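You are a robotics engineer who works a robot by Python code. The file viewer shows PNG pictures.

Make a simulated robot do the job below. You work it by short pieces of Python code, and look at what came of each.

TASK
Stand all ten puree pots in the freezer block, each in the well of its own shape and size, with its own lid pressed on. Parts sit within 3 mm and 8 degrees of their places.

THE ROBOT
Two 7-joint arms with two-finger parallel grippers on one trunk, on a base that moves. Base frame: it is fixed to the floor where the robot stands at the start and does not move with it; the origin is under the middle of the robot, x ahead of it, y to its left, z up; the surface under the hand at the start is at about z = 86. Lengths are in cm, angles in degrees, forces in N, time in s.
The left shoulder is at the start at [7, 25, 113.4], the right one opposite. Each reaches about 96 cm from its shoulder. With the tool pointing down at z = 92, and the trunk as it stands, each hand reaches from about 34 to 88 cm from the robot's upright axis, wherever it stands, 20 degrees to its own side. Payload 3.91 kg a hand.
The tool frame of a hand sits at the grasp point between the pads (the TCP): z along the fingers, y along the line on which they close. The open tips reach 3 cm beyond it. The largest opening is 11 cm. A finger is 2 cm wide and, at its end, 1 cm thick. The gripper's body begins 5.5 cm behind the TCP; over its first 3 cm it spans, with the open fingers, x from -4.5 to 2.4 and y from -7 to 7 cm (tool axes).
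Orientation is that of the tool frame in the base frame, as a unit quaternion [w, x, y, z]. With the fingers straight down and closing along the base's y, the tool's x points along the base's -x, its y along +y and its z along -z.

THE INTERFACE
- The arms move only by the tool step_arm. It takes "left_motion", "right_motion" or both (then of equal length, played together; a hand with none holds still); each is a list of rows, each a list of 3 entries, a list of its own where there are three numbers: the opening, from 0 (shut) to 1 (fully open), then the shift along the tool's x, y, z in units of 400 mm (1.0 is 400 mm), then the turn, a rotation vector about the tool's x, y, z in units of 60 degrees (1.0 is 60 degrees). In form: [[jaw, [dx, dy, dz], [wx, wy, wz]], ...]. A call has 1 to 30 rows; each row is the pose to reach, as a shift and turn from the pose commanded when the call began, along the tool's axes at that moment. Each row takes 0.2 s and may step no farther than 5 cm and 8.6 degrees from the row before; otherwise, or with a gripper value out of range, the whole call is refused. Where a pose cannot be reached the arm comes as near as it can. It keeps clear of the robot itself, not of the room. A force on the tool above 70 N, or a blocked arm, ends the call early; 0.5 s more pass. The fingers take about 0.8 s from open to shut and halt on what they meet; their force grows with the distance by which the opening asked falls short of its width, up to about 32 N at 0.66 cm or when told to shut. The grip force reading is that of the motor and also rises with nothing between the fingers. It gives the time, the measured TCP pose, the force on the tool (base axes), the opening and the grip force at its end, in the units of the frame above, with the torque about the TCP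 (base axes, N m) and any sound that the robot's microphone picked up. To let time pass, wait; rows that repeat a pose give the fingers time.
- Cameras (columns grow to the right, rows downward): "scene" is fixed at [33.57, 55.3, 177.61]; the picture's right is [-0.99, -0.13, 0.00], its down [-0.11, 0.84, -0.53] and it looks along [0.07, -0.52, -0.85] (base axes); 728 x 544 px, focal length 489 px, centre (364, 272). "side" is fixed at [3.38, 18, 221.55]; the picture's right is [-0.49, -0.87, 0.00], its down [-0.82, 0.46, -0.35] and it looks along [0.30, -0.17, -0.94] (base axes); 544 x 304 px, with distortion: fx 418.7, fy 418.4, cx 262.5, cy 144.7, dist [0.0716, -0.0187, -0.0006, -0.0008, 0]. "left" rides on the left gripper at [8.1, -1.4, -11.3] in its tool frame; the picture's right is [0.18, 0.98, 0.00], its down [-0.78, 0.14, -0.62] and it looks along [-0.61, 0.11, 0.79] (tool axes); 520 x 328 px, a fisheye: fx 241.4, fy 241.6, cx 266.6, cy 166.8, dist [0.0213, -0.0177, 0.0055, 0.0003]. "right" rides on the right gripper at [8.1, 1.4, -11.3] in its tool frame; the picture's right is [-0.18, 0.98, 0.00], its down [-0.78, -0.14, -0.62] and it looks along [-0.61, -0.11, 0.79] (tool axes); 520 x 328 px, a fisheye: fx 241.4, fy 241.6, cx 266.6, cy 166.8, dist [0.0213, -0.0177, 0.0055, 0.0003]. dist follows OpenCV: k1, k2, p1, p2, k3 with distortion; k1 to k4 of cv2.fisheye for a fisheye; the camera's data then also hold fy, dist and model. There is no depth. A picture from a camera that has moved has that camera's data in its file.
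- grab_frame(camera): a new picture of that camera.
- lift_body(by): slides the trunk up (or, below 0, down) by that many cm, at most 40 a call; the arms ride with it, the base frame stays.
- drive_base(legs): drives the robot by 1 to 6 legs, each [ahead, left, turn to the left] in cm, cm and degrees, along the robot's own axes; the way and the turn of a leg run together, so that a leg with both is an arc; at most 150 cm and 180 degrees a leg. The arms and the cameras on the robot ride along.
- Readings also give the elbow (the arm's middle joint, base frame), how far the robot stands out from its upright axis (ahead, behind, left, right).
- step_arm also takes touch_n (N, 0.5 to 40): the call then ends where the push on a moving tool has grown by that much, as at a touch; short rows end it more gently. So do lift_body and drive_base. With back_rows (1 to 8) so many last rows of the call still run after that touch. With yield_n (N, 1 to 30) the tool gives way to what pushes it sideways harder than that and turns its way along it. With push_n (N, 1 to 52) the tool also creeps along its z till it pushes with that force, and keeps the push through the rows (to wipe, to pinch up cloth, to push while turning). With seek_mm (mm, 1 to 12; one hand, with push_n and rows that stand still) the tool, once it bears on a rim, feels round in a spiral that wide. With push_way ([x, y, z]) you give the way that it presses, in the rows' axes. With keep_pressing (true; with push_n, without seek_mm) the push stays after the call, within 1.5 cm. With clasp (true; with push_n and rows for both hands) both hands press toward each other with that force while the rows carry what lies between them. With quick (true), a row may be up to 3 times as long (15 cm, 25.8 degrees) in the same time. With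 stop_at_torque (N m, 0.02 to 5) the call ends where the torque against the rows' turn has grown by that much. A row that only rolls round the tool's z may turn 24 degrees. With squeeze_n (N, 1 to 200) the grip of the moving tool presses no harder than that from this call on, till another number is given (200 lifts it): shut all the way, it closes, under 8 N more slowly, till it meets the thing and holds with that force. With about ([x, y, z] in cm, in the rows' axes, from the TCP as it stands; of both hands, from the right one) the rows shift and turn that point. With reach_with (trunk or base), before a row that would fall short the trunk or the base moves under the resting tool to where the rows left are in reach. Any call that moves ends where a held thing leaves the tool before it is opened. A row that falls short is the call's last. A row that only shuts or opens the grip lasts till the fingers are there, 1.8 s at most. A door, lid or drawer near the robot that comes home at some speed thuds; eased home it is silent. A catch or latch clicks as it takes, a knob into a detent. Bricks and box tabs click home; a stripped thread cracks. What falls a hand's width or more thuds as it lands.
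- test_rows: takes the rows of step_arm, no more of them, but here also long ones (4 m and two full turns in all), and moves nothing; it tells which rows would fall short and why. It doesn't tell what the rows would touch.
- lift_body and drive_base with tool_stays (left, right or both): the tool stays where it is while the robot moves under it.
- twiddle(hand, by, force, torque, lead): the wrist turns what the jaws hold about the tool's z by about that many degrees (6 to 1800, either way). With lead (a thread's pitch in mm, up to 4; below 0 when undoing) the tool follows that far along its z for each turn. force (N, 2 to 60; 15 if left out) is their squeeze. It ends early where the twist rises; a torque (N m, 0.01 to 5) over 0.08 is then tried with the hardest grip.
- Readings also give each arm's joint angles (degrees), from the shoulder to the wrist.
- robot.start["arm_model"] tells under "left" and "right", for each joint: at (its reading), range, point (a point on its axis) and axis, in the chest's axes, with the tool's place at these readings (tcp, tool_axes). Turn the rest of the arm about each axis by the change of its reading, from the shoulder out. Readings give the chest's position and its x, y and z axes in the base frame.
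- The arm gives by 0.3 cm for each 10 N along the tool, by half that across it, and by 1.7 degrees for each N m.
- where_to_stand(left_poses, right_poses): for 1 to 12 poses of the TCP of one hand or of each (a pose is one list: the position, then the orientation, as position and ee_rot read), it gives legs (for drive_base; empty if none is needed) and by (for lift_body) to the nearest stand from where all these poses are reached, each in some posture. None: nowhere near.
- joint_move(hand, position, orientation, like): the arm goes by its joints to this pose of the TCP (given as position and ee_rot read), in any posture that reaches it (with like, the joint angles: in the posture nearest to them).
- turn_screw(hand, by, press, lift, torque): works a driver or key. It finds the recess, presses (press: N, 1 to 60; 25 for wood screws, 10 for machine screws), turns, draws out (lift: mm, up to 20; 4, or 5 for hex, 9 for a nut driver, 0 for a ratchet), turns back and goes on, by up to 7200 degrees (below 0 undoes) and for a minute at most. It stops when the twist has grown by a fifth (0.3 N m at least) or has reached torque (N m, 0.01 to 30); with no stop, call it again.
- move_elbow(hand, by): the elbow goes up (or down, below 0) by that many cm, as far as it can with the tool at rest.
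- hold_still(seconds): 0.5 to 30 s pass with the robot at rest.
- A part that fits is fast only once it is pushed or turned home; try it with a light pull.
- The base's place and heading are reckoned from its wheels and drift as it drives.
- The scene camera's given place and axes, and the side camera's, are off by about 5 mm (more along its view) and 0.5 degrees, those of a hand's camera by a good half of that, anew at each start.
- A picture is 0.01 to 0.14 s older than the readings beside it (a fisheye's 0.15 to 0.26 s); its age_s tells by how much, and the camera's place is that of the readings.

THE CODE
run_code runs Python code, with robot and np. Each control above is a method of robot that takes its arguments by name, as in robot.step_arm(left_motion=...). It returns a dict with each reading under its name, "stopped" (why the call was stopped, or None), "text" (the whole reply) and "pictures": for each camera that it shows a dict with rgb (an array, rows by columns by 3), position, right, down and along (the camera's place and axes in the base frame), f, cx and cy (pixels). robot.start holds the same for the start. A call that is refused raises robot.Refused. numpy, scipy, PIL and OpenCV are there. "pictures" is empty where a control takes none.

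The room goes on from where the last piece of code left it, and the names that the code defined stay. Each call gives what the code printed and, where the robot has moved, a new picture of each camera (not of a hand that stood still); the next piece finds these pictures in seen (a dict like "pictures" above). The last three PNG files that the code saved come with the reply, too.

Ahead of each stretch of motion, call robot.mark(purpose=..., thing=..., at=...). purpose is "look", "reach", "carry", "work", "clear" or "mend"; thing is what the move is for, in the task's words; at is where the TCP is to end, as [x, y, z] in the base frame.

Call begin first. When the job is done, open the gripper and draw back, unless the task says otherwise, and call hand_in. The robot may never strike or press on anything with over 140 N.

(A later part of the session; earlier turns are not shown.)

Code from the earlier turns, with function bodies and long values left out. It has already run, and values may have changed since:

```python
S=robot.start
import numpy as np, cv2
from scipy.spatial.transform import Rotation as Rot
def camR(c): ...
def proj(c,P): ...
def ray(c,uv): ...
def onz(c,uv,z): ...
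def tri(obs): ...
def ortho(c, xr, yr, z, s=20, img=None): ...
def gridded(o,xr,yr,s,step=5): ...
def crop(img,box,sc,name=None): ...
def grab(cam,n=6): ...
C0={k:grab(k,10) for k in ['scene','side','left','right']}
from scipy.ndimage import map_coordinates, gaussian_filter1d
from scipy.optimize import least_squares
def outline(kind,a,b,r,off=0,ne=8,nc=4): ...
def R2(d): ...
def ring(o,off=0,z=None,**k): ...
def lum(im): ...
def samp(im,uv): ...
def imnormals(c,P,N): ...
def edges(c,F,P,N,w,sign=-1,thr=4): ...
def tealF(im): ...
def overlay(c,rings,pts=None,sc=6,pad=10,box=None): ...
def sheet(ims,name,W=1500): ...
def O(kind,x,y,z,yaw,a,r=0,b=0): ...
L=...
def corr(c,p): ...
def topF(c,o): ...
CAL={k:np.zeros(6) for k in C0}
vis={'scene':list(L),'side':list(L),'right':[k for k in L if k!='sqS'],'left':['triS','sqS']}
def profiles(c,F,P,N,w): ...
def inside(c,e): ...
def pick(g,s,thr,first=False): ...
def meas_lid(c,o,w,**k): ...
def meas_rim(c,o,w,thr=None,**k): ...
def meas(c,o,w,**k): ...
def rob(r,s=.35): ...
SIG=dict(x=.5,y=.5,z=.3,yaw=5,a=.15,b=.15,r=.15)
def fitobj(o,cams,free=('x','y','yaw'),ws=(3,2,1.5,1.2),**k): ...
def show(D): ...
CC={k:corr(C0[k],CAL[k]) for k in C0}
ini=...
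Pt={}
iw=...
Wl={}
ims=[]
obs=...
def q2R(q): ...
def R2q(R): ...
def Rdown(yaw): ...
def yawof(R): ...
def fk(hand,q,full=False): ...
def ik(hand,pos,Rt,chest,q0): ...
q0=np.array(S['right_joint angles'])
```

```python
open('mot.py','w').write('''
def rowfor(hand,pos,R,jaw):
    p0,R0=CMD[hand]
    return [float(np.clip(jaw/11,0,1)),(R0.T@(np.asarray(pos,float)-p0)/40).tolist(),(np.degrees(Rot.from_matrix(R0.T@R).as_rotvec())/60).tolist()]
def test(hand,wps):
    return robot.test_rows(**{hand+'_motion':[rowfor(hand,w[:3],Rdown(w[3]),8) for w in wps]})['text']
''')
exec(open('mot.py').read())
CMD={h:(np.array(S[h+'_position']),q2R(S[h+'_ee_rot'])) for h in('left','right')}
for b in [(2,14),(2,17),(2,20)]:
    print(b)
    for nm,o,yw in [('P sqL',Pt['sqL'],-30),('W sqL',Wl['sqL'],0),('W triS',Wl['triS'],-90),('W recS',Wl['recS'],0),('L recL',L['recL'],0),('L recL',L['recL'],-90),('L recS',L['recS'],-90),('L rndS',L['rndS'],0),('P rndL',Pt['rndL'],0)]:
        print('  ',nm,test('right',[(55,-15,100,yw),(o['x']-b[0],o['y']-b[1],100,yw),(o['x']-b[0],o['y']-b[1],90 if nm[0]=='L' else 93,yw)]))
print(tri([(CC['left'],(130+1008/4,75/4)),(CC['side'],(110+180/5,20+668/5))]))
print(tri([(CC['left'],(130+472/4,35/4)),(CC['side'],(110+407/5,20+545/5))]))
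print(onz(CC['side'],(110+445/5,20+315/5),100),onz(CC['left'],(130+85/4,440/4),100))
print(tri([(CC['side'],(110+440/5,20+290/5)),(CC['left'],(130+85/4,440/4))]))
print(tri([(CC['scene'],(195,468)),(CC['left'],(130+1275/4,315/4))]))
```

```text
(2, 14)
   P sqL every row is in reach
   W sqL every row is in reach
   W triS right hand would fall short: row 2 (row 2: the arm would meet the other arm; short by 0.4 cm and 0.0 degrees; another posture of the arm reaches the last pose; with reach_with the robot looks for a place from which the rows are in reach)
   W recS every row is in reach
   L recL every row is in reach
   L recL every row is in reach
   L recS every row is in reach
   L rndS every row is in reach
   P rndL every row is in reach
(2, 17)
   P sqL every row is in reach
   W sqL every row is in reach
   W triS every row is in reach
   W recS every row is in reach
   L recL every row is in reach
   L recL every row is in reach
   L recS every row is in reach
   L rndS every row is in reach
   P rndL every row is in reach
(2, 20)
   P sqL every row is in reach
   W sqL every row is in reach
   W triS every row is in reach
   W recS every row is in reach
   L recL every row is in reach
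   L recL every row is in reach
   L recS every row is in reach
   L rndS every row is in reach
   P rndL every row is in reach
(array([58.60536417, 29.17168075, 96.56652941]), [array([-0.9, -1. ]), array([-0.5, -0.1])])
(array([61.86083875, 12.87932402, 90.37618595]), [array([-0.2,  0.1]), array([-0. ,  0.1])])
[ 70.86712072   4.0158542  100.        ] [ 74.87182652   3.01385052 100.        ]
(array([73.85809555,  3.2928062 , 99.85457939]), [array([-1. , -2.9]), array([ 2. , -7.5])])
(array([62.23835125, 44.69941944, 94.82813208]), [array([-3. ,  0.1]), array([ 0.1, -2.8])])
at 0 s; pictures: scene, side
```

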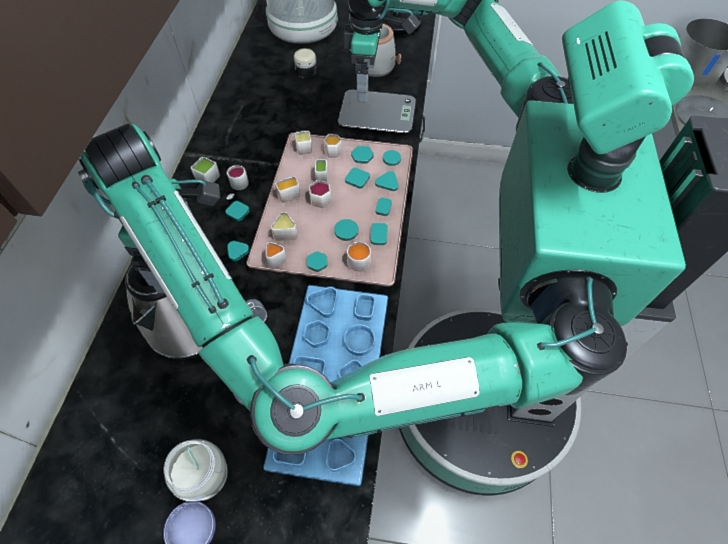

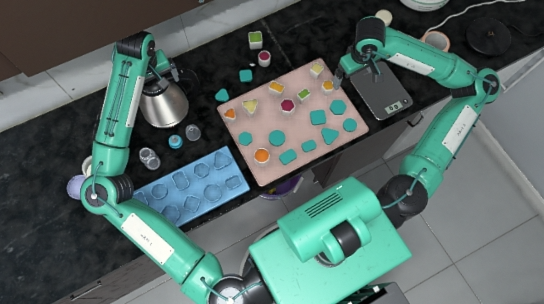

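```python
open('mot.py','a').write('''
LAST={}
def path(p0,wps,win=2.0):
    """p0 and waypoints: x,y,z,yaw,jaw(cm),[cm per row]; corners are rounded, start and end eased"""
    T=[0.];Q=[np.array(p0,float)]
    for w in wps:
        q=np.array(w[:5],float); v=w[5] if len(w)>5 else 4.6
        T.append(T[-1]+max(np.linalg.norm(q[:3]-Q[-1][:3])/v,abs(q[3]-Q[-1][3])/8.0,.2)); Q.append(q)
    Q=np.array(Q); tot=T[-1]+win; n=int(np.ceil(tot-1e-6)); out=[]
    for i in range(1,n+1):
        ts=i*tot/n-np.linspace(0,win,21)
        out.append([np.interp(ts,T,Q[:,j]).mean() for j in range(5)])
    return np.array(out)
def state(r,hand='right'):
    LAST.update({k:v for k,v in r.items() if k!='pictures'})
    R=q2R(r[hand+'_ee_rot']); p=np.array(r[hand+'_position'])
    er=np.degrees(Rot.from_matrix(R@CMD[hand][1].T).as_rotvec())
    print('t',r['time_s'],'pos',p,'yaw %.2f'%yawof(R),'err',(p-CMD[hand][0]).round(2),er.round(2),'F',r[hand+'_ft_force'],'T',r[hand+'_torque'],'w',r[hand+'_grip_width'],'g',r[hand+'_finger_force'],'q',np.round(r[hand+'_joint angles']).astype(int).tolist(),'stop',r['stopped'])
    known=('time_s','left_','right_','trunk','robot x','stands','chest')
    ex=[l for l in r['text'].split('\\\\n'.encode().decode('unicode_escape')) if l and not l.startswith(known)]
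    if ex: print('   ',ex)
def sync(r,hand='right'):
    R=q2R(r[hand+'_ee_rot']); CMD[hand]=(np.array(r[hand+'_position']),R); YAW[hand]+=(yawof(R)-YAW[hand]+180)%360-180
def go(wps,hand='right',win=2.0,dry=False,**kw):
    pa=path(list(CMD[hand][0])+[YAW[hand],JAW[hand]],wps,win)
    if dry:
        print(len(pa),'rows',robot.test_rows(**{hand+'_motion':[rowfor(hand,w[:3],Rdown(w[3]),w[4]) for w in pa[:30]]})['text']); return pa
    assert len(pa)<=30,len(pa)
    r=robot.step_arm(**{hand+'_motion':[rowfor(hand,w[:3],Rdown(w[3]),w[4]) for w in pa]},**kw)
    w=pa[-1]; CMD[hand]=(w[:3].copy(),Rdown(w[3])); YAW[hand]=w[3]; JAW[hand]=w[4]
    state(r,hand); return r
''')
exec(open('mot.py').read())
YAW={h:yawof(CMD[h][1]) for h in CMD}; JAW={'left':11,'right':11}
wp=[(58,24,115,5,11),(44,54,112,25,11)]
pa=go(wp,'left',dry=True)
robot.mark(purpose='clear',thing='freezer block',at=[44,54,112])
r=go(wp,'left')
C1={k:grab(k,8) for k in ['scene','side']}
print(r['text'])
```

```text
13 rows every row is in reach
t 3.7 pos [ 43.81  54.08 112.1 ] yaw 25.07 err [-0.19  0.08  0.1 ] [-0.07  0.34  0.07] F [0.0, -0.7, 0.5] T [0.01, -0.03, 0.03] w 10.99 g 0.0 q [112, 85, -86, 105, 99, -115, 47] stop None
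    ["left joints allow a turn about the tool's z of: [210.0, -120.0]"]
time_s: 3.7
left_position: [43.81, 54.08, 112.1]
left_ee_rot: [-0.003, -0.217, 0.976, 0.0]
left_ft_force: [0.0, -0.7, 0.5]
left_torque: [0.01, -0.03, 0.03]
left_grip_width: 10.99
left_finger_force: 0.0
left_joint angles: [112.5, 85.3, -86.3, 105.1, 99.2, -114.8, 46.9]
left_elbow: [11.77, 64.69, 115.46]
right_position: [45.02, -36.08, 111.24]
right_ee_rot: [-0.001, 0.0, 1.0, 0.0]
right_ft_force: [0.2, 0.4, -1.1]
right_torque: [0.0, 0.01, 0.02]
right_grip_width: 11.0
right_finger_force: 0.0
right_joint angles: [89.4, 68.4, -60.6, 118.4, -75.5, 115.2, -126.8]
right_elbow: [23.55, -61.67, 114.15]
left joints allow a turn about the tool's z of: [210.0, -120.0]
trunk travel left (down, up): [-56.9, 37.1]
robot x, y, heading: [-0.21, 0.47, -0.1]
stands out: [50.8, 29.0, 71.4, 69.6]
chest position: [0.33, 0.04, 113.41]
chest axes: [[1.0, 0.0001, -0.0026], [-0.0001, 1.0, -0.0004], [0.0026, 0.0004, 1.0]]
at 4 s; pictures: scene, left, side
```

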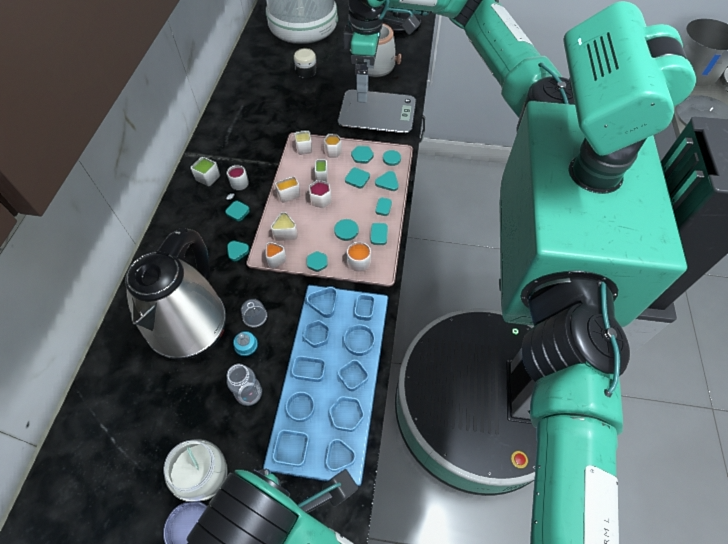

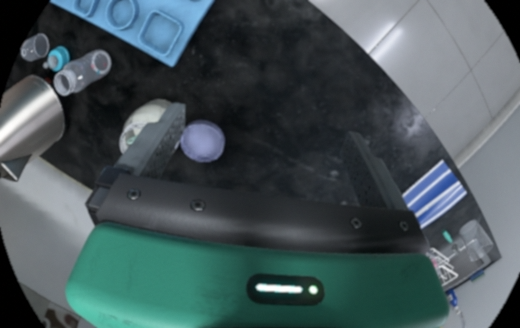

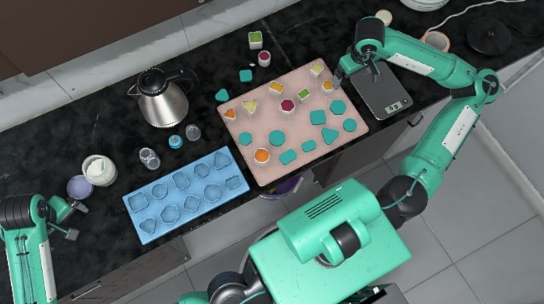

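```python
robot.mark(purpose='reach',thing='puree pots and lids',at=[46.7,-21.1,111.2])
r=robot.drive_base(legs=[[1.5,15,0]])
print(r['text'])
sync(r,'right'); sync(r,'left')
C2={k:grab(k,8) for k in ['scene','side','right']}
cs=[corr(C2[c],CAL[c]) for c in ['scene','side']]
ims=[]
for k,(x,y,yw) in iw.items():
    o=dict(Wl[k]); i=list(iw).index(k)
    o.update(x=(47.8 if i<5 else 39.1)+.14*(i%5),y=9+7.4*(i%5),z=89.9,yaw=yw-1.2,a=Pt[k]['a']+.45,b=Pt[k]['b']+.45 if Pt[k]['b'] else 0)
    Wl[k],obs=fitobj(o,cs,('x','y','yaw','a','b','z'),ws=(2.5,2,2))
    ims.append(overlay(cs[0],[ring(Wl[k])[0]],sc=6,pad=6))
show(Wl); sheet(ims,'a.png')
crop(C2['right']['rgb'],(100,0,520,220),3.5,'b.png')
```

```text
time_s: 5.7
left_position: [45.46, 69.13, 112.08]
left_ee_rot: [0.0, -0.216, 0.976, -0.001]
left_ft_force: [0.2, -0.8, -0.5]
left_torque: [0.03, 0.01, 0.02]
left_grip_width: 10.99
left_finger_force: 0.1
left_joint angles: [112.5, 85.5, -86.2, 105.3, 99.2, -114.5, 46.9]
left_elbow: [13.39, 79.63, 115.48]
right_position: [46.89, -20.99, 111.3]
right_ee_rot: [-0.001, 0.0, 1.0, 0.0]
right_ft_force: [0.6, -0.7, 0.1]
right_torque: [0.05, 0.0, -0.01]
right_grip_width: 11.0
right_finger_force: 0.1
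right_joint angles: [89.4, 68.4, -60.6, 118.4, -75.5, 115.2, -126.8]
right_elbow: [24.92, -46.35, 114.1]
trunk travel left (down, up): [-56.9, 37.1]
robot x, y, heading: [1.77, 14.99, 0.3]
stands out: [50.8, 29.0, 71.4, 69.6]
chest position: [1.93, 15.15, 113.32]
chest axes: [[1.0, 0.0003, -0.0026], [-0.0003, 1.0, -0.0002], [0.0026, 0.0002, 1.0]]
triL x=47.62 y=9.01 z=90.17 yaw=179.03 a=2.34 b=0.00 r=1.27 t=0.25 n=58.00 med=0.15
hexS x=47.70 y=16.40 z=90.24 yaw=-0.28 a=2.35 b=0.00 r=0.83 t=0.25 n=69.00 med=0.10
recL x=47.79 y=23.84 z=90.51 yaw=-0.77 a=2.90 b=1.97 r=0.87 t=0.25 n=81.00 med=0.19
rndS x=47.92 y=31.18 z=90.58 yaw=-1.20 a=2.47 b=0.00 r=0.42 t=0.25 n=82.00 med=0.11
sqL x=48.04 y=38.47 z=90.48 yaw=-1.26 a=2.64 b=0.00 r=0.87 t=0.25 n=72.00 med=0.17
recS x=39.03 y=9.32 z=90.64 yaw=88.88 a=2.52 b=1.76 r=0.93 t=0.25 n=70.00 med=0.10
rndL x=39.16 y=16.60 z=90.39 yaw=-1.20 a=2.92 b=0.00 r=0.42 t=0.25 n=72.00 med=0.11
sqS x=39.29 y=23.99 z=90.58 yaw=43.81 a=2.27 b=0.00 r=1.10 t=0.25 n=88.00 med=0.11
hexL x=39.38 y=31.36 z=90.74 yaw=29.09 a=2.75 b=0.00 r=0.79 t=0.25 n=81.00 med=0.12
triS x=39.53 y=38.63 z=90.61 yaw=-0.77 a=2.00 b=0.00 r=1.32 t=0.25 n=65.00 med=0.12
at 6 s; pictures: scene, right, left, side, a.png, b.png
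```

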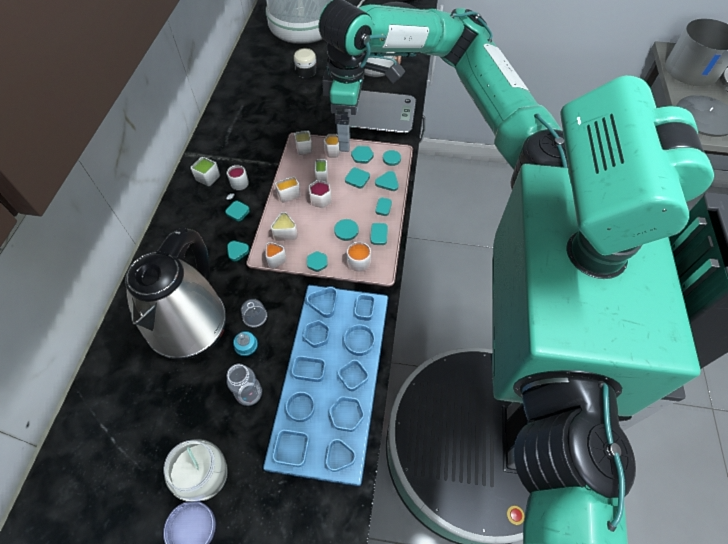

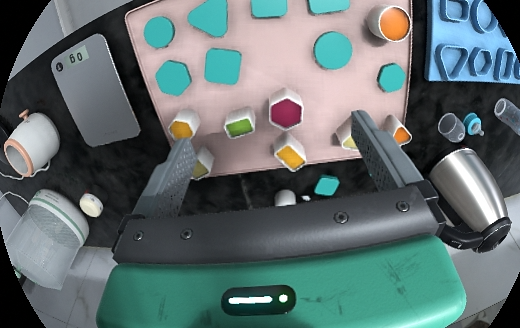

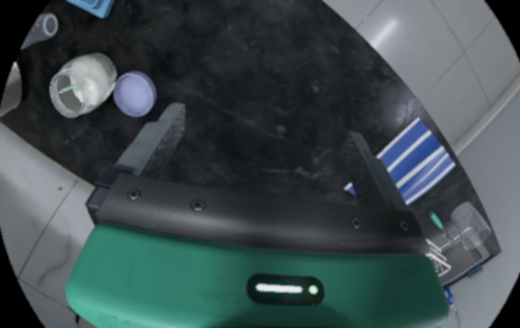

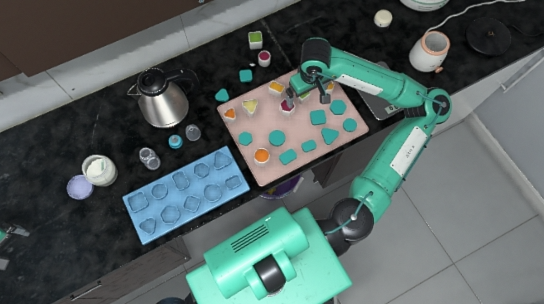

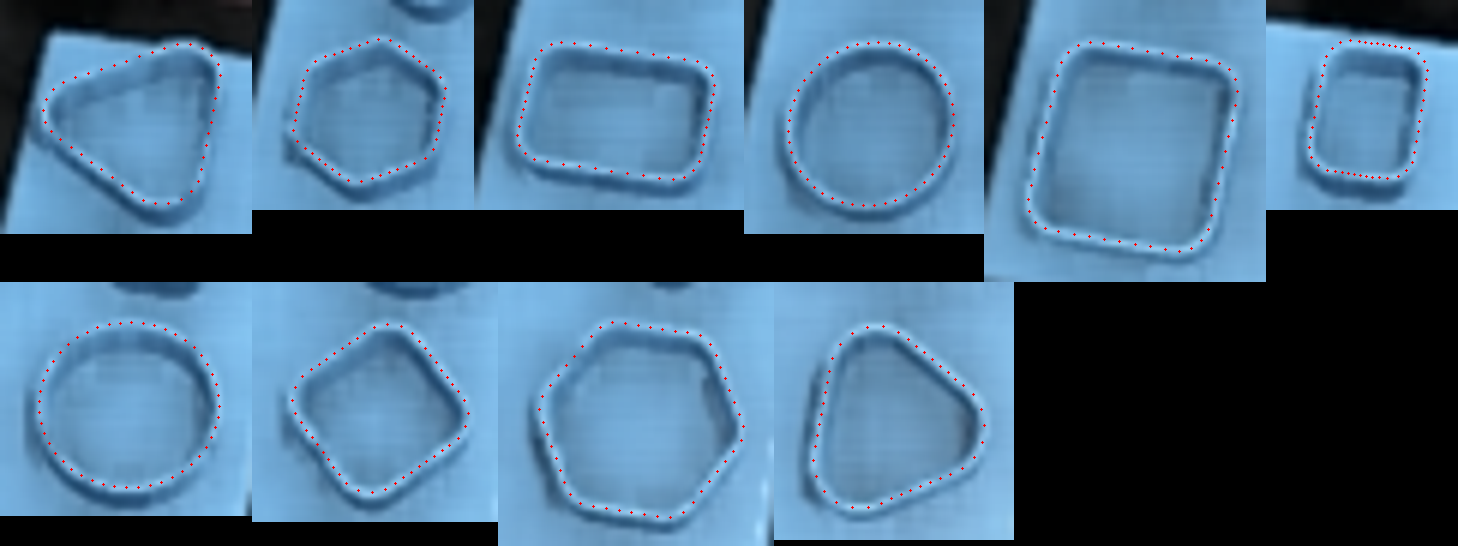

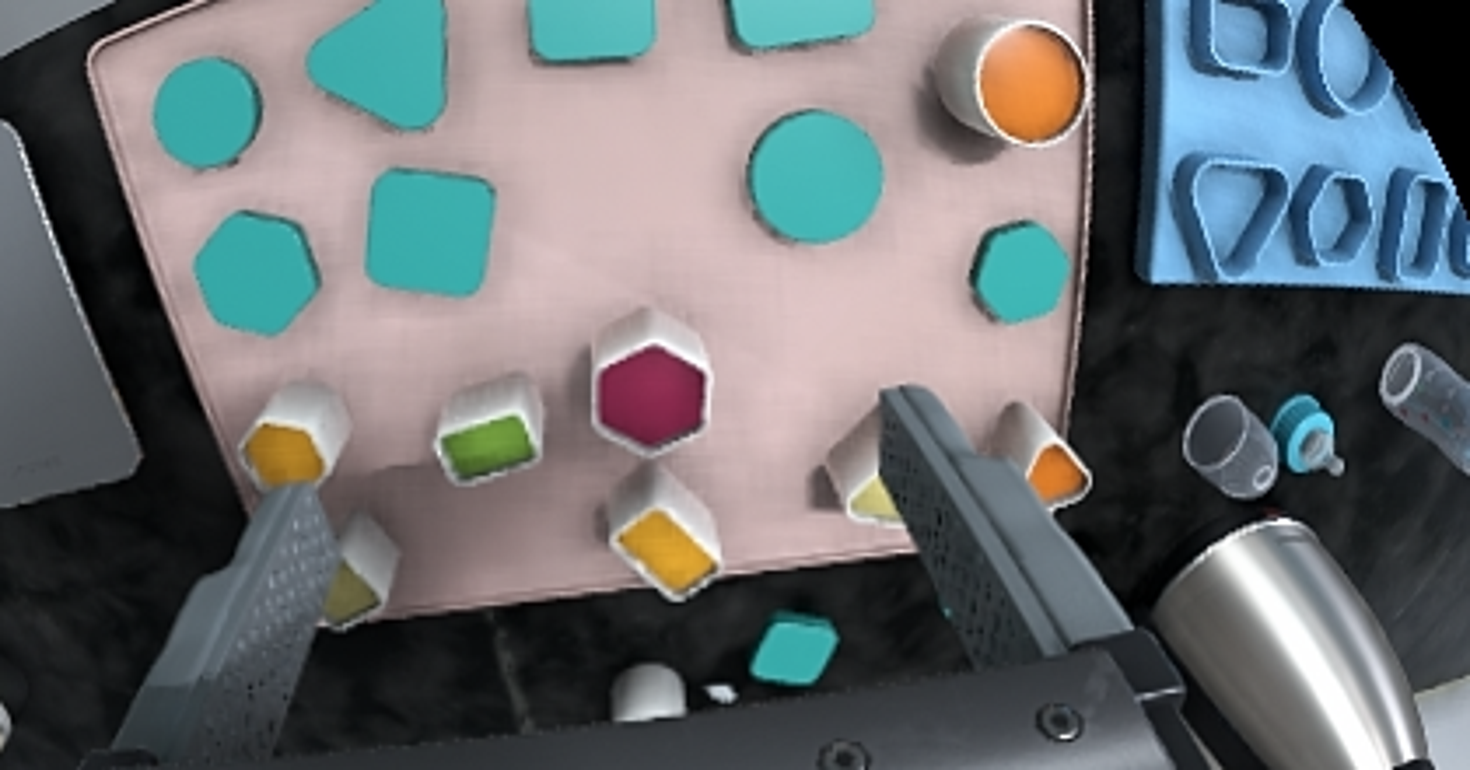

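```python
open('ba.py','w').write('''
import pickle
def fingerpts(w,sg,m=.2):
    out=[]
    for prof in ([(3.1,1,1.0),(0.4,1.1,1.35)],[(0.6,1.1,2.0),(-5.6,1.3,2.2)]):
        out.append(np.array([[sx*(hx+m),sg*(w/2+y),z] for z,hx,th in prof for sx in(-1,1) for y in(-m,th+m)]))
    return out
def hull(mask,uv): cv2.fillConvexPoly(mask,cv2.convexHull(np.round(uv).astype(np.int32)),1)
def handmask(c,p,R,w):
    m=np.zeros(c['rgb'].shape[:2],np.uint8)
    for sg in(-1,1):
        for P in fingerpts(w,sg): hull(m,proj(c,P@R.T+p))
    cv2.fillPoly(m,[np.array([(90,328),(100,260),(120,215),(300,203),(415,183),(432,176),(450,220),(472,280),(472,328)],np.int32)],1)
    return m>0
def vcam(v): return corr(v['c'],CAL[v['cam']]+v['d'])
def occl(c,o,e,others):
    bad=np.zeros(len(e),bool)
    for q in others:
        if q is o or q['z']<o['z']+.6: continue
        off=.2 if q['cls']=='pot' else .1
        uv=np.vstack([proj(c,ring(q,off)[0]),proj(c,ring(q,off,z=max(o['z'],q['z']-q.get('h',9)))[0])])
        if (uv.min(0)>e.max(0)).any() or (uv.max(0)<e.min(0)).any(): continue
        h=cv2.convexHull(uv.astype(np.float32))
        bad|=np.array([cv2.pointPolygonTest(h,(float(a),float(b)),True)>-1 for a,b in e])
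    return bad
def addview(cam,c=None,sig=None,extra=(),n=5):
    c=dict(c or grab(cam,n)); v=dict(cam=cam,c=c,d=np.zeros(6),sig=sig or ((.03,.06) if cam=='right' else (.001,.001)),keys=[k for k in OB if k not in GONE],obs={},extra=[dict(e) for e in list(extra)+DONE])
    if cam=='right':
        v['p']=np.array(LAST['right_position']); v['R']=q2R(LAST['right_ee_rot']); v['w']=LAST['right_grip_width']
        c['mask']=handmask(vcam(v),v['p'],v['R'],v['w'])
    VIEWS.append(v); return v
def remeasure(v,w,keys=None):
    c=vcam(v); oth=[OB[k] for k in v['keys']]+v['extra']
    for k in keys or v['keys']:
        o=OB[k]; v['obs'].pop(k,None); u=proj(c,ring(o)[0])
        if inside(c,u).mean()<.2: continue
        d=np.array([o['x'],o['y'],o['z']])-c['position']
        if -d[2]/np.linalg.norm(d)<.5: continue
        ww=w*max(1,min(2,25/np.linalg.norm(d))) if w>1.6 else w
        ms=[(off,e,n,ok&~occl(c,o,e,oth)) for off,e,n,ok in meas(c,o,ww)]
        if sum(m[3].sum() for m in ms)>=8: v['obs'][k]=ms
def zpar(k):
    return [('Z',OB[k]['cls'])]+([('Z','off')] if k in('L.triS','L.sqS','P.rndS','P.sqL') else [])+[(k,'z')]
def solve(iters=4,s=.35):
    for it in range(iters):
        idx={}; blocks=[]
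        def I(k): return idx.setdefault(k,len(idx))
        for vi,v in enumerate(VIEWS):
            pc=CAL[v['cam']]+v['d']; c=corr(v['c'],pc); cd=[corr(v['c'],pc+np.eye(6)[j]*.01) for j in range(6)]; v['res']={}
            for k,ms in v['obs'].items():
                o=OB[k]; e=np.vstack([m[1][m[3]] for m in ms]); n=np.vstack([m[2][m[3]] for m in ms]); sg=np.concatenate([np.full(m[3].sum(),np.sign(m[0]) if o['cls']!='lid' else 1) for m in ms])
                def pts(o): return np.vstack([ring(o,np.sign(m[0])*o.get('t',0)/2)[0][m[3]] for m in ms])
                f=lambda c,P:((proj(c,P)-e)*n).sum(1)
                P=pts(o); r0=f(c,P); bk=('B',v['cam'],o['cls']); r=r0+sg*PAR.get(bk,0); cols=[I(bk)]; J=[sg]
                for j in range(6):
                    g=(f(cd[j],P)-r0)/.01; cols+=[I(('C',v['cam'],j)),I(('V',vi,j))]; J+=[g,g]
                for q in ['x','y','z','a']+([] if o['kind']=='rnd' else ['yaw','r'])+(['b'] if o['kind']=='rec' else [])+(['t'] if o['cls']!='lid' else []):
                    o2=dict(o); o2[q]+=.01; g=(f(c,pts(o2))-r0)/.01
                    for key in (zpar(k) if q=='z' else [('T',o['cls'])] if q=='t' else [(k,q)]): cols.append(I(key)); J.append(g)
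                wt=1/(1+(r/s)**2)/(.5 if v['cam']=='right' else .8)**2
                blocks.append((cols,np.array(J).T,r,wt)); v['res'][k]=(len(r),round(float(np.median(abs(r))),2))
        H=np.zeros((len(idx),)*2); b=np.zeros(len(idx))
        for cols,J,r,wt in blocks: H[np.ix_(cols,cols)]+=J.T@(J*wt[:,None]); b[cols]+=J.T@(wt*r)
        for key,i in idx.items():
            if key[0]=='C': sg=([.4,.4,.7,.35,.35,.35][key[2]])*(.55 if key[1]=='right' else 1.4); val=CAL[key[1]][key[2]]
            elif key[0]=='V': sg=VIEWS[key[1]]['sig'][key[2]//3]; val=VIEWS[key[1]]['d'][key[2]]
            elif key[0]=='B': sg=.1; val=PAR.get(key,0)
            elif key[0] in('Z','T'): sg=1; val=0
            elif key[1]=='z': sg=.015; val=PAR.get(key,0)
            else: sg=10 if key[1]=='yaw' else .15 if key[1]=='r' else 1; val=0
            H[i,i]+=1/sg**2; b[i]+=val/sg**2
        dx=-np.linalg.solve(H,b)
        for key,i in idx.items():
            d=dx[i]; PAR[key]=PAR.get(key,0)+d
            if key[0]=='C': CAL[key[1]][key[2]]+=d
            elif key[0]=='V': VIEWS[key[1]]['d'][key[2]]+=d
            elif key[0]=='T':
                for o in OB.values():
                    if o['cls']==key[1]: o['t']+=d
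            elif key[0]=='Z':
                for k in OB:
                    if key in zpar(k): OB[k]['z']+=d
            elif key[0]!='B': OB[key[0]][key[1]]+=d
    sd=np.sqrt(np.diag(np.linalg.inv(H))); SD.update({k:sd[i] for k,i in idx.items()})
def vshow(v,name,keys=None,sc=3,box=None,more=()):
    keys=[k for k in (keys or v['obs'])]
    pts=[m[1][m[3]] for k in keys if k in v['obs'] for m in v['obs'][k]]
    im=overlay(vcam(v),[ring(OB[k])[0] for k in keys]+list(more),np.vstack(pts) if pts else None,sc=sc,box=box,pad=20)
    if name: im.save(name)
    return im
def update(v,ws=(3,2,1.5)):
    for w in ws: remeasure(v,w); solve(2,max(.35,w/3))
    print('cal',CAL['right'].round(3),'sd',np.round([SD[('C','right',j)] for j in range(6)],3),'d',v['d'].round(3))
''')
exec(open('ba.py').read())
OB={}
for k in L: OB['L.'+k]=dict(L[k]); OB['P.'+k]=dict(Pt[k],z=91.35-(.37 if k in('rndS','sqL') else 0)); OB['W.'+k]=dict(Wl[k],z=90.4)
GONE=set();DONE=[];VIEWS=[];PAR={};SD={}
addview('scene',C1['scene']); addview('side',C1['side'])
LAST.update({k:v for k,v in S.items() if k!='pictures'}); addview('right',C0['right'],sig=(.3,.3))
LAST.update({k:v for k,v in r.items() if k!='pictures'}); addview('right',C2['right'])
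import time; t=time.time()
for w in (3,2.5,2,1.5):
    for v in VIEWS: remeasure(v,w if v['cam']=='right' else min(w,2))
    solve(3,max(.35,w/3))
print(time.time()-t)
show({k:OB[k] for k in sorted(OB)})
for k in CAL: print(k,CAL[k].round(2))
for v in VIEWS: print(v['d'].round(2),v['res'])
print({k:round(v,3) for k,v in SD.items() if k[0] in 'ZT'},{k:round(v,3) for k,v in PAR.items() if k[0]=='B'})
vshow(VIEWS[3],'a.png',sc=4,box=(120,0,520,220))
c=VIEWS[3]['c']; crop(c['rgb']*(1-.0*c['mask'][...,None])+c['mask'][...,None]*[60,0,0],(0,0,520,328),2.5,'b.png')
```

```text
14.666035175323486
L.hexL x=45.98 y=-35.73 z=87.97 yaw=32.23 a=2.64 b=0.00 r=1.08 n=143.00 med=0.11
L.hexS x=51.47 y=-1.83 z=87.97 yaw=11.57 a=2.24 b=0.00 r=1.00 n=140.00 med=0.16
L.recL x=38.76 y=-11.25 z=87.97 yaw=94.35 a=2.78 b=1.79 r=0.90 n=130.00 med=0.20
L.recS x=38.65 y=-19.36 z=87.97 yaw=83.51 a=2.33 b=1.62 r=0.90 n=128.00 med=0.13
L.rndL x=46.41 y=-11.37 z=87.96 yaw=0.00 a=2.78 b=0.00 r=0.00 n=144.00 med=0.15
L.rndS x=38.34 y=-35.57 z=87.97 yaw=0.00 a=2.33 b=0.00 r=0.00 n=134.00 med=0.18
L.sqL x=46.16 y=-27.64 z=87.97 yaw=-20.47 a=2.53 b=0.00 r=0.88 n=144.00 med=0.19
L.sqS x=72.91 y=-13.60 z=87.52 yaw=-22.94 a=2.21 b=0.00 r=1.00 n=144.00 med=0.10
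L.triL x=38.46 y=-27.49 z=87.97 yaw=77.86 a=2.22 b=0.00 r=1.24 n=109.00 med=0.14
L.triS x=69.93 y=-2.54 z=87.52 yaw=-100.06 a=1.97 b=0.00 r=1.31 n=168.00 med=0.10
P.hexL x=53.89 y=-19.64 z=91.31 yaw=19.49 a=2.33 b=0.00 r=0.71 t=0.18 n=126.00 med=0.15
P.hexS x=53.59 y=-35.88 z=91.31 yaw=35.32 a=1.92 b=0.00 r=0.78 t=0.18 n=121.00 med=0.21
P.recL x=61.75 y=-19.93 z=91.31 yaw=32.28 a=2.47 b=1.53 r=0.60 t=0.18 n=68.00 med=0.15
P.recS x=54.90 y=-26.79 z=91.31 yaw=98.76 a=2.02 b=1.34 r=0.64 t=0.18 n=110.00 med=0.11
P.rndL x=42.34 y=-3.14 z=91.31 yaw=0.00 a=2.46 b=0.00 r=0.00 t=0.18 n=126.00 med=0.10
P.rndS x=74.81 y=-22.33 z=90.87 yaw=0.00 a=2.03 b=0.00 r=0.00 t=0.18 n=90.00 med=0.10
P.sqL x=83.19 y=-23.26 z=90.87 yaw=-22.62 a=2.22 b=0.00 r=0.64 t=0.18 n=95.00 med=0.11
P.sqS x=61.22 y=-36.00 z=91.30 yaw=20.08 a=1.83 b=0.00 r=0.66 t=0.18 n=125.00 med=0.15
P.triL x=60.11 y=-8.63 z=91.31 yaw=101.94 a=1.91 b=0.00 r=0.88 t=0.18 n=93.00 med=0.15
P.triS x=60.60 y=-1.10 z=91.31 yaw=12.71 a=1.54 b=0.00 r=0.86 t=0.18 n=104.00 med=0.11
W.hexL x=39.75 y=31.17 z=90.26 yaw=28.88 a=2.78 b=0.00 r=1.05 t=0.25 n=81.00 med=0.12
W.hexS x=48.03 y=16.31 z=90.26 yaw=-0.05 a=2.36 b=0.00 r=1.05 t=0.25 n=69.00 med=0.10
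W.recL x=48.18 y=23.68 z=90.27 yaw=-0.76 a=2.94 b=1.98 r=1.07 t=0.25 n=81.00 med=0.19
W.recS x=39.37 y=9.07 z=90.26 yaw=88.99 a=2.48 b=1.77 r=1.06 t=0.25 n=70.00 med=0.10
W.rndL x=39.49 y=16.46 z=90.26 yaw=-1.20 a=2.93 b=0.00 r=0.42 t=0.25 n=72.00 med=0.11
W.rndS x=48.31 y=31.01 z=90.26 yaw=-1.20 a=2.48 b=0.00 r=0.42 t=0.25 n=82.00 med=0.11
W.sqL x=48.44 y=38.36 z=90.26 yaw=-1.08 a=2.66 b=0.00 r=1.00 t=0.25 n=72.00 med=0.17
W.sqS x=39.64 y=23.80 z=90.26 yaw=43.82 a=2.27 b=0.00 r=1.08 t=0.25 n=88.00 med=0.11
W.triL x=47.90 y=8.93 z=90.26 yaw=178.93 a=2.36 b=0.00 r=1.35 t=0.25 n=58.00 med=0.15
W.triS x=39.90 y=38.51 z=90.26 yaw=-0.83 a=2.01 b=0.00 r=1.34 t=0.25 n=65.00 med=0.12
scene [-0.58  0.05 -0.67  0.19  0.4  -0.33]
side [ 0.11  0.5   0.84  0.18 -0.18 -0.18]
left [-0.06  0.    0.08 -0.   -0.   -0.01]
right [-0.05  0.01 -0.13 -0.15  0.03  0.02]
[-0.  0. -0.  0.  0. -0.] {'L.hexS': (48, 0.14), 'P.hexS': (45, 0.13), 'W.hexS': (37, 0.1), 'L.rndL': (48, 0.12), 'P.rndL': (45, 0.18), 'W.rndL': (39, 0.09), 'L.recL': (48, 0.24), 'P.recL': (36, 0.14), 'W.recL': (46, 0.09), 'L.recS': (48, 0.17), 'P.recS': (48, 0.15), 'W.recS': (45, 0.15), 'L.sqL': (48, 0.16), 'P.sqL': (45, 0.1), 'W.sqL': (48, 0.06), 'L.triL': (42, 0.15), 'P.triL': (34, 0.15), 'W.triL': (34, 0.12), 'L.hexL': (48, 0.06), 'P.hexL': (36, 0.14), 'W.hexL': (47, 0.05), 'L.rndS': (48, 0.17), 'P.rndS': (41, 0.11), 'W.rndS': (47, 0.05), 'L.triS': (42, 0.13), 'P.triS': (41, 0.09), 'W.triS': (42, 0.06), 'L.sqS': (48, 0.14), 'P.sqS': (45, 0.21), 'W.sqS': (47, 0.06)}
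[ 0.  0.  0.  0. -0. -0.] {'L.hexS': (48, 0.2), 'P.hexS': (28, 0.29), 'W.hexS': (27, 0.2), 'L.rndL': (48, 0.19), 'P.rndL': (35, 0.15), 'W.rndL': (31, 0.14), 'L.recL': (48, 0.21), 'P.recL': (32, 0.15), 'W.recL': (37, 0.25), 'L.recS': (48, 0.25), 'P.recS': (29, 0.2), 'W.recS': (25, 0.13), 'L.sqL': (48, 0.21), 'P.sqL': (48, 0.1), 'W.sqL': (24, 0.1), 'L.triL': (42, 0.33), 'P.triL': (23, 0.16), 'W.triL': (16, 0.11), 'L.hexL': (48, 0.09), 'P.hexL': (41, 0.14), 'W.hexL': (35, 0.08), 'L.rndS': (48, 0.19), 'P.rndS': (46, 0.09), 'W.rndS': (32, 0.1), 'L.triS': (42, 0.09), 'P.triS': (22, 0.23), 'W.triS': (28, 0.07), 'L.sqS': (48, 0.15), 'P.sqS': (33, 0.25), 'W.sqS': (39, 0.14)}
[-0.    0.15  0.05 -0.06 -0.21  0.04] {'L.hexS': (46, 0.14), 'P.hexS': (43, 0.17), 'L.rndL': (48, 0.16), 'P.rndL': (48, 0.1), 'L.recL': (34, 0.1), 'L.recS': (32, 0.13), 'P.recS': (25, 0.06), 'L.sqL': (48, 0.31), 'L.triL': (25, 0.2), 'P.triL': (39, 0.15), 'W.triL': (19, 0.23), 'L.hexL': (48, 0.22), 'P.hexL': (27, 0.07), 'L.rndS': (38, 0.25), 'L.triS': (31, 0.1), 'P.triS': (41, 0.08), 'P.sqS': (45, 0.12)}
[-0.   -0.   -0.   -0.01  0.01  0.  ] {'L.hexS': (45, 0.21), 'P.hexS': (25, 0.07), 'W.hexS': (48, 0.06), 'L.rndL': (48, 0.24), 'P.rndL': (47, 0.1), 'L.recL': (20, 0.12), 'P.recL': (45, 0.14), 'W.recL': (14, 0.15), 'L.recS': (28, 0.18), 'P.recS': (47, 0.16), 'W.recS': (31, 0.11), 'L.sqL': (48, 0.34), 'L.triL': (33, 0.22), 'P.triL': (8, 0.04), 'W.triL': (40, 0.08), 'L.hexL': (48, 0.29), 'P.hexL': (45, 0.14), 'L.rndS': (48, 0.26), 'L.sqS': (48, 0.12), 'P.sqS': (13, 0.21)}
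{('Z', 'lid'): np.float64(0.291), ('Z', 'pot'): np.float64(0.285), ('T', 'pot'): np.float64(1.0), ('Z', 'well'): np.float64(0.286), ('T', 'well'): np.float64(1.0), ('Z', 'off'): np.float64(0.05)} {('B', 'scene', 'lid'): np.float64(0.058), ('B', 'scene', 'pot'): np.float64(0.0), ('B', 'scene', 'well'): np.float64(0.0), ('B', 'side', 'lid'): np.float64(0.012), ('B', 'side', 'pot'): np.float64(0.0), ('B', 'side', 'well'): np.float64(0.0), ('B', 'right', 'lid'): np.float64(0.02), ('B', 'right', 'pot'): np.float64(0.0), ('B', 'right', 'well'): np.float64(0.0)}
at 6 s; pictures: a.png, b.png
```

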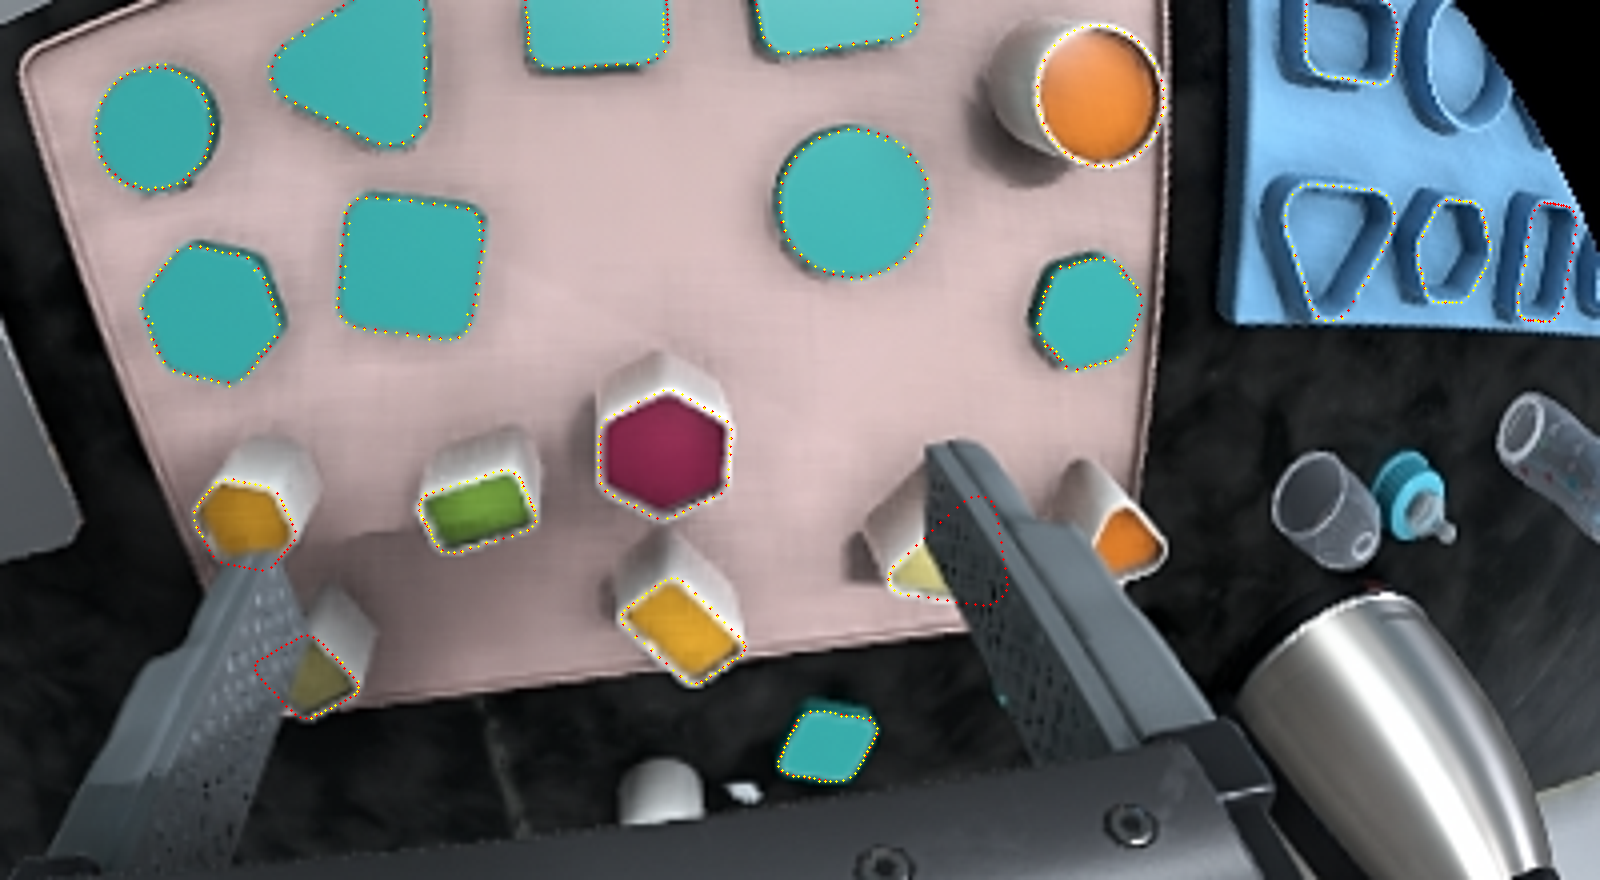

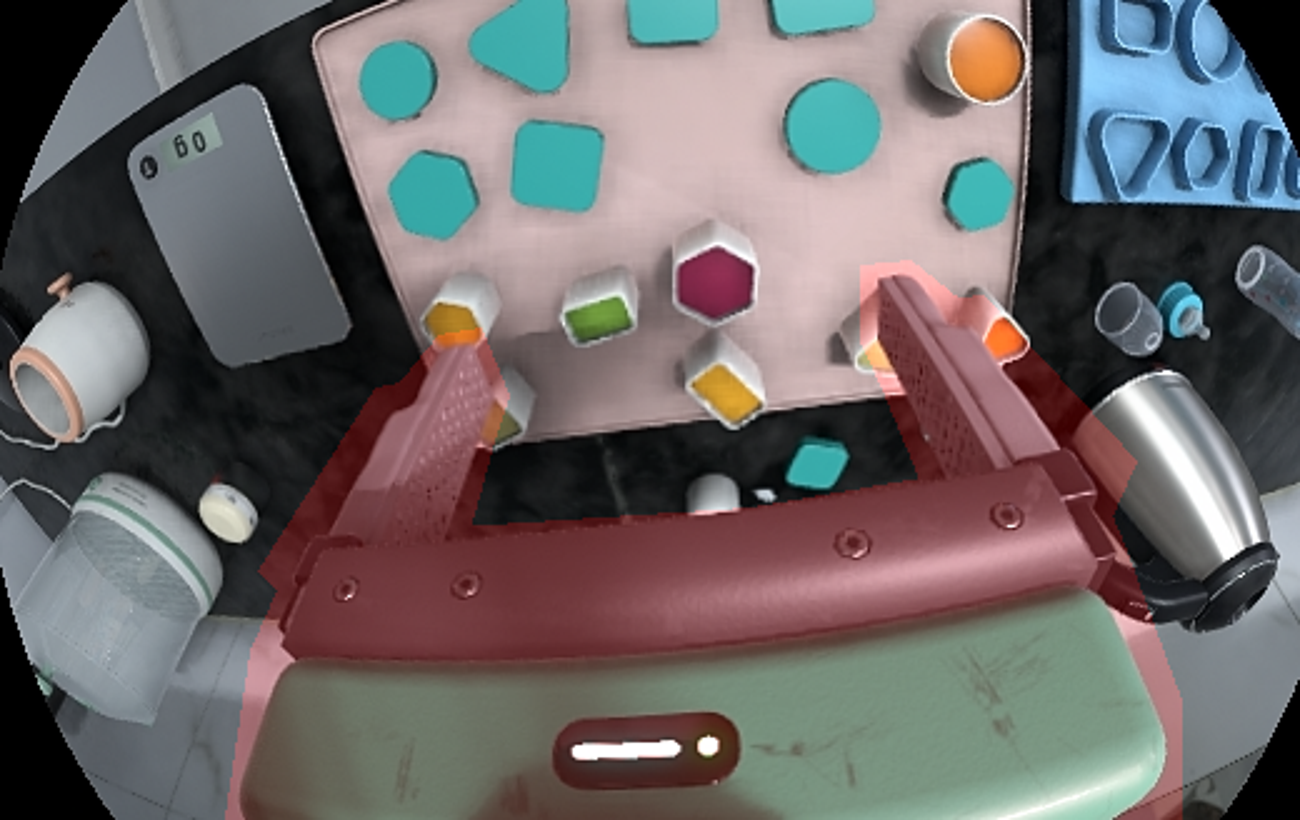

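```python
o=OB['L.rndL']
robot.mark(purpose='reach',thing='lid of the large round pot',at=[o['x'],o['y'],90.2])
r=go([(o['x'],o['y'],98,-55,7.0),(o['x'],o['y'],94,-55,7.0,2.5)])
v=addview('right'); update(v,(4,3,2,1.5))
print(v['res']); show({k:OB[k] for k in ['L.rndL','P.rndL','W.rndL']})
vshow(v,'a.png',sc=3,box=(0,0,520,230)); crop(v['c']['rgb'],(150,0,420,180),5,'b.png')
```

```text
t 9.0 pos [ 46.06 -11.44  93.99] yaw -54.92 err [-0.35 -0.07 -0.01] [-0.2   0.11  0.08] F [-0.3, -0.7, 0.4] T [-0.01, -0.02, 0.02] w 6.91 g 0.0 q [81, 62, -80, 128, -92, 95, -59] stop None
    ["right joints allow a turn about the tool's z of: [230.0, -110.0]"]
cal [ 0.049 -0.001 -0.045 -0.268 -0.059 -0.053] sd [0.069 0.154 0.198 0.081 0.101 0.119] d [ 0.002  0.007 -0.006 -0.015 -0.055 -0.007]
{'L.hexS': (48, 0.38), 'P.rndL': (37, 0.11), 'L.recL': (48, 0.45), 'L.recS': (34, 0.25), 'L.triL': (14, 0.15), 'P.triL': (27, 0.1), 'L.triS': (39, 0.09), 'P.triS': (42, 0.09)}
L.rndL x=46.58 y=-11.27 z=87.64 yaw=0.00 a=2.80 b=0.00 r=0.00 n=144.00 med=0.15
P.rndL x=42.46 y=-3.01 z=91.04 yaw=0.00 a=2.47 b=0.00 r=0.00 t=0.17 n=126.00 med=0.10
W.rndL x=39.58 y=16.73 z=89.93 yaw=-1.20 a=2.95 b=0.00 r=0.42 t=0.25 n=72.00 med=0.11
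at 9 s; pictures: scene, right, side, a.png, b.png
```

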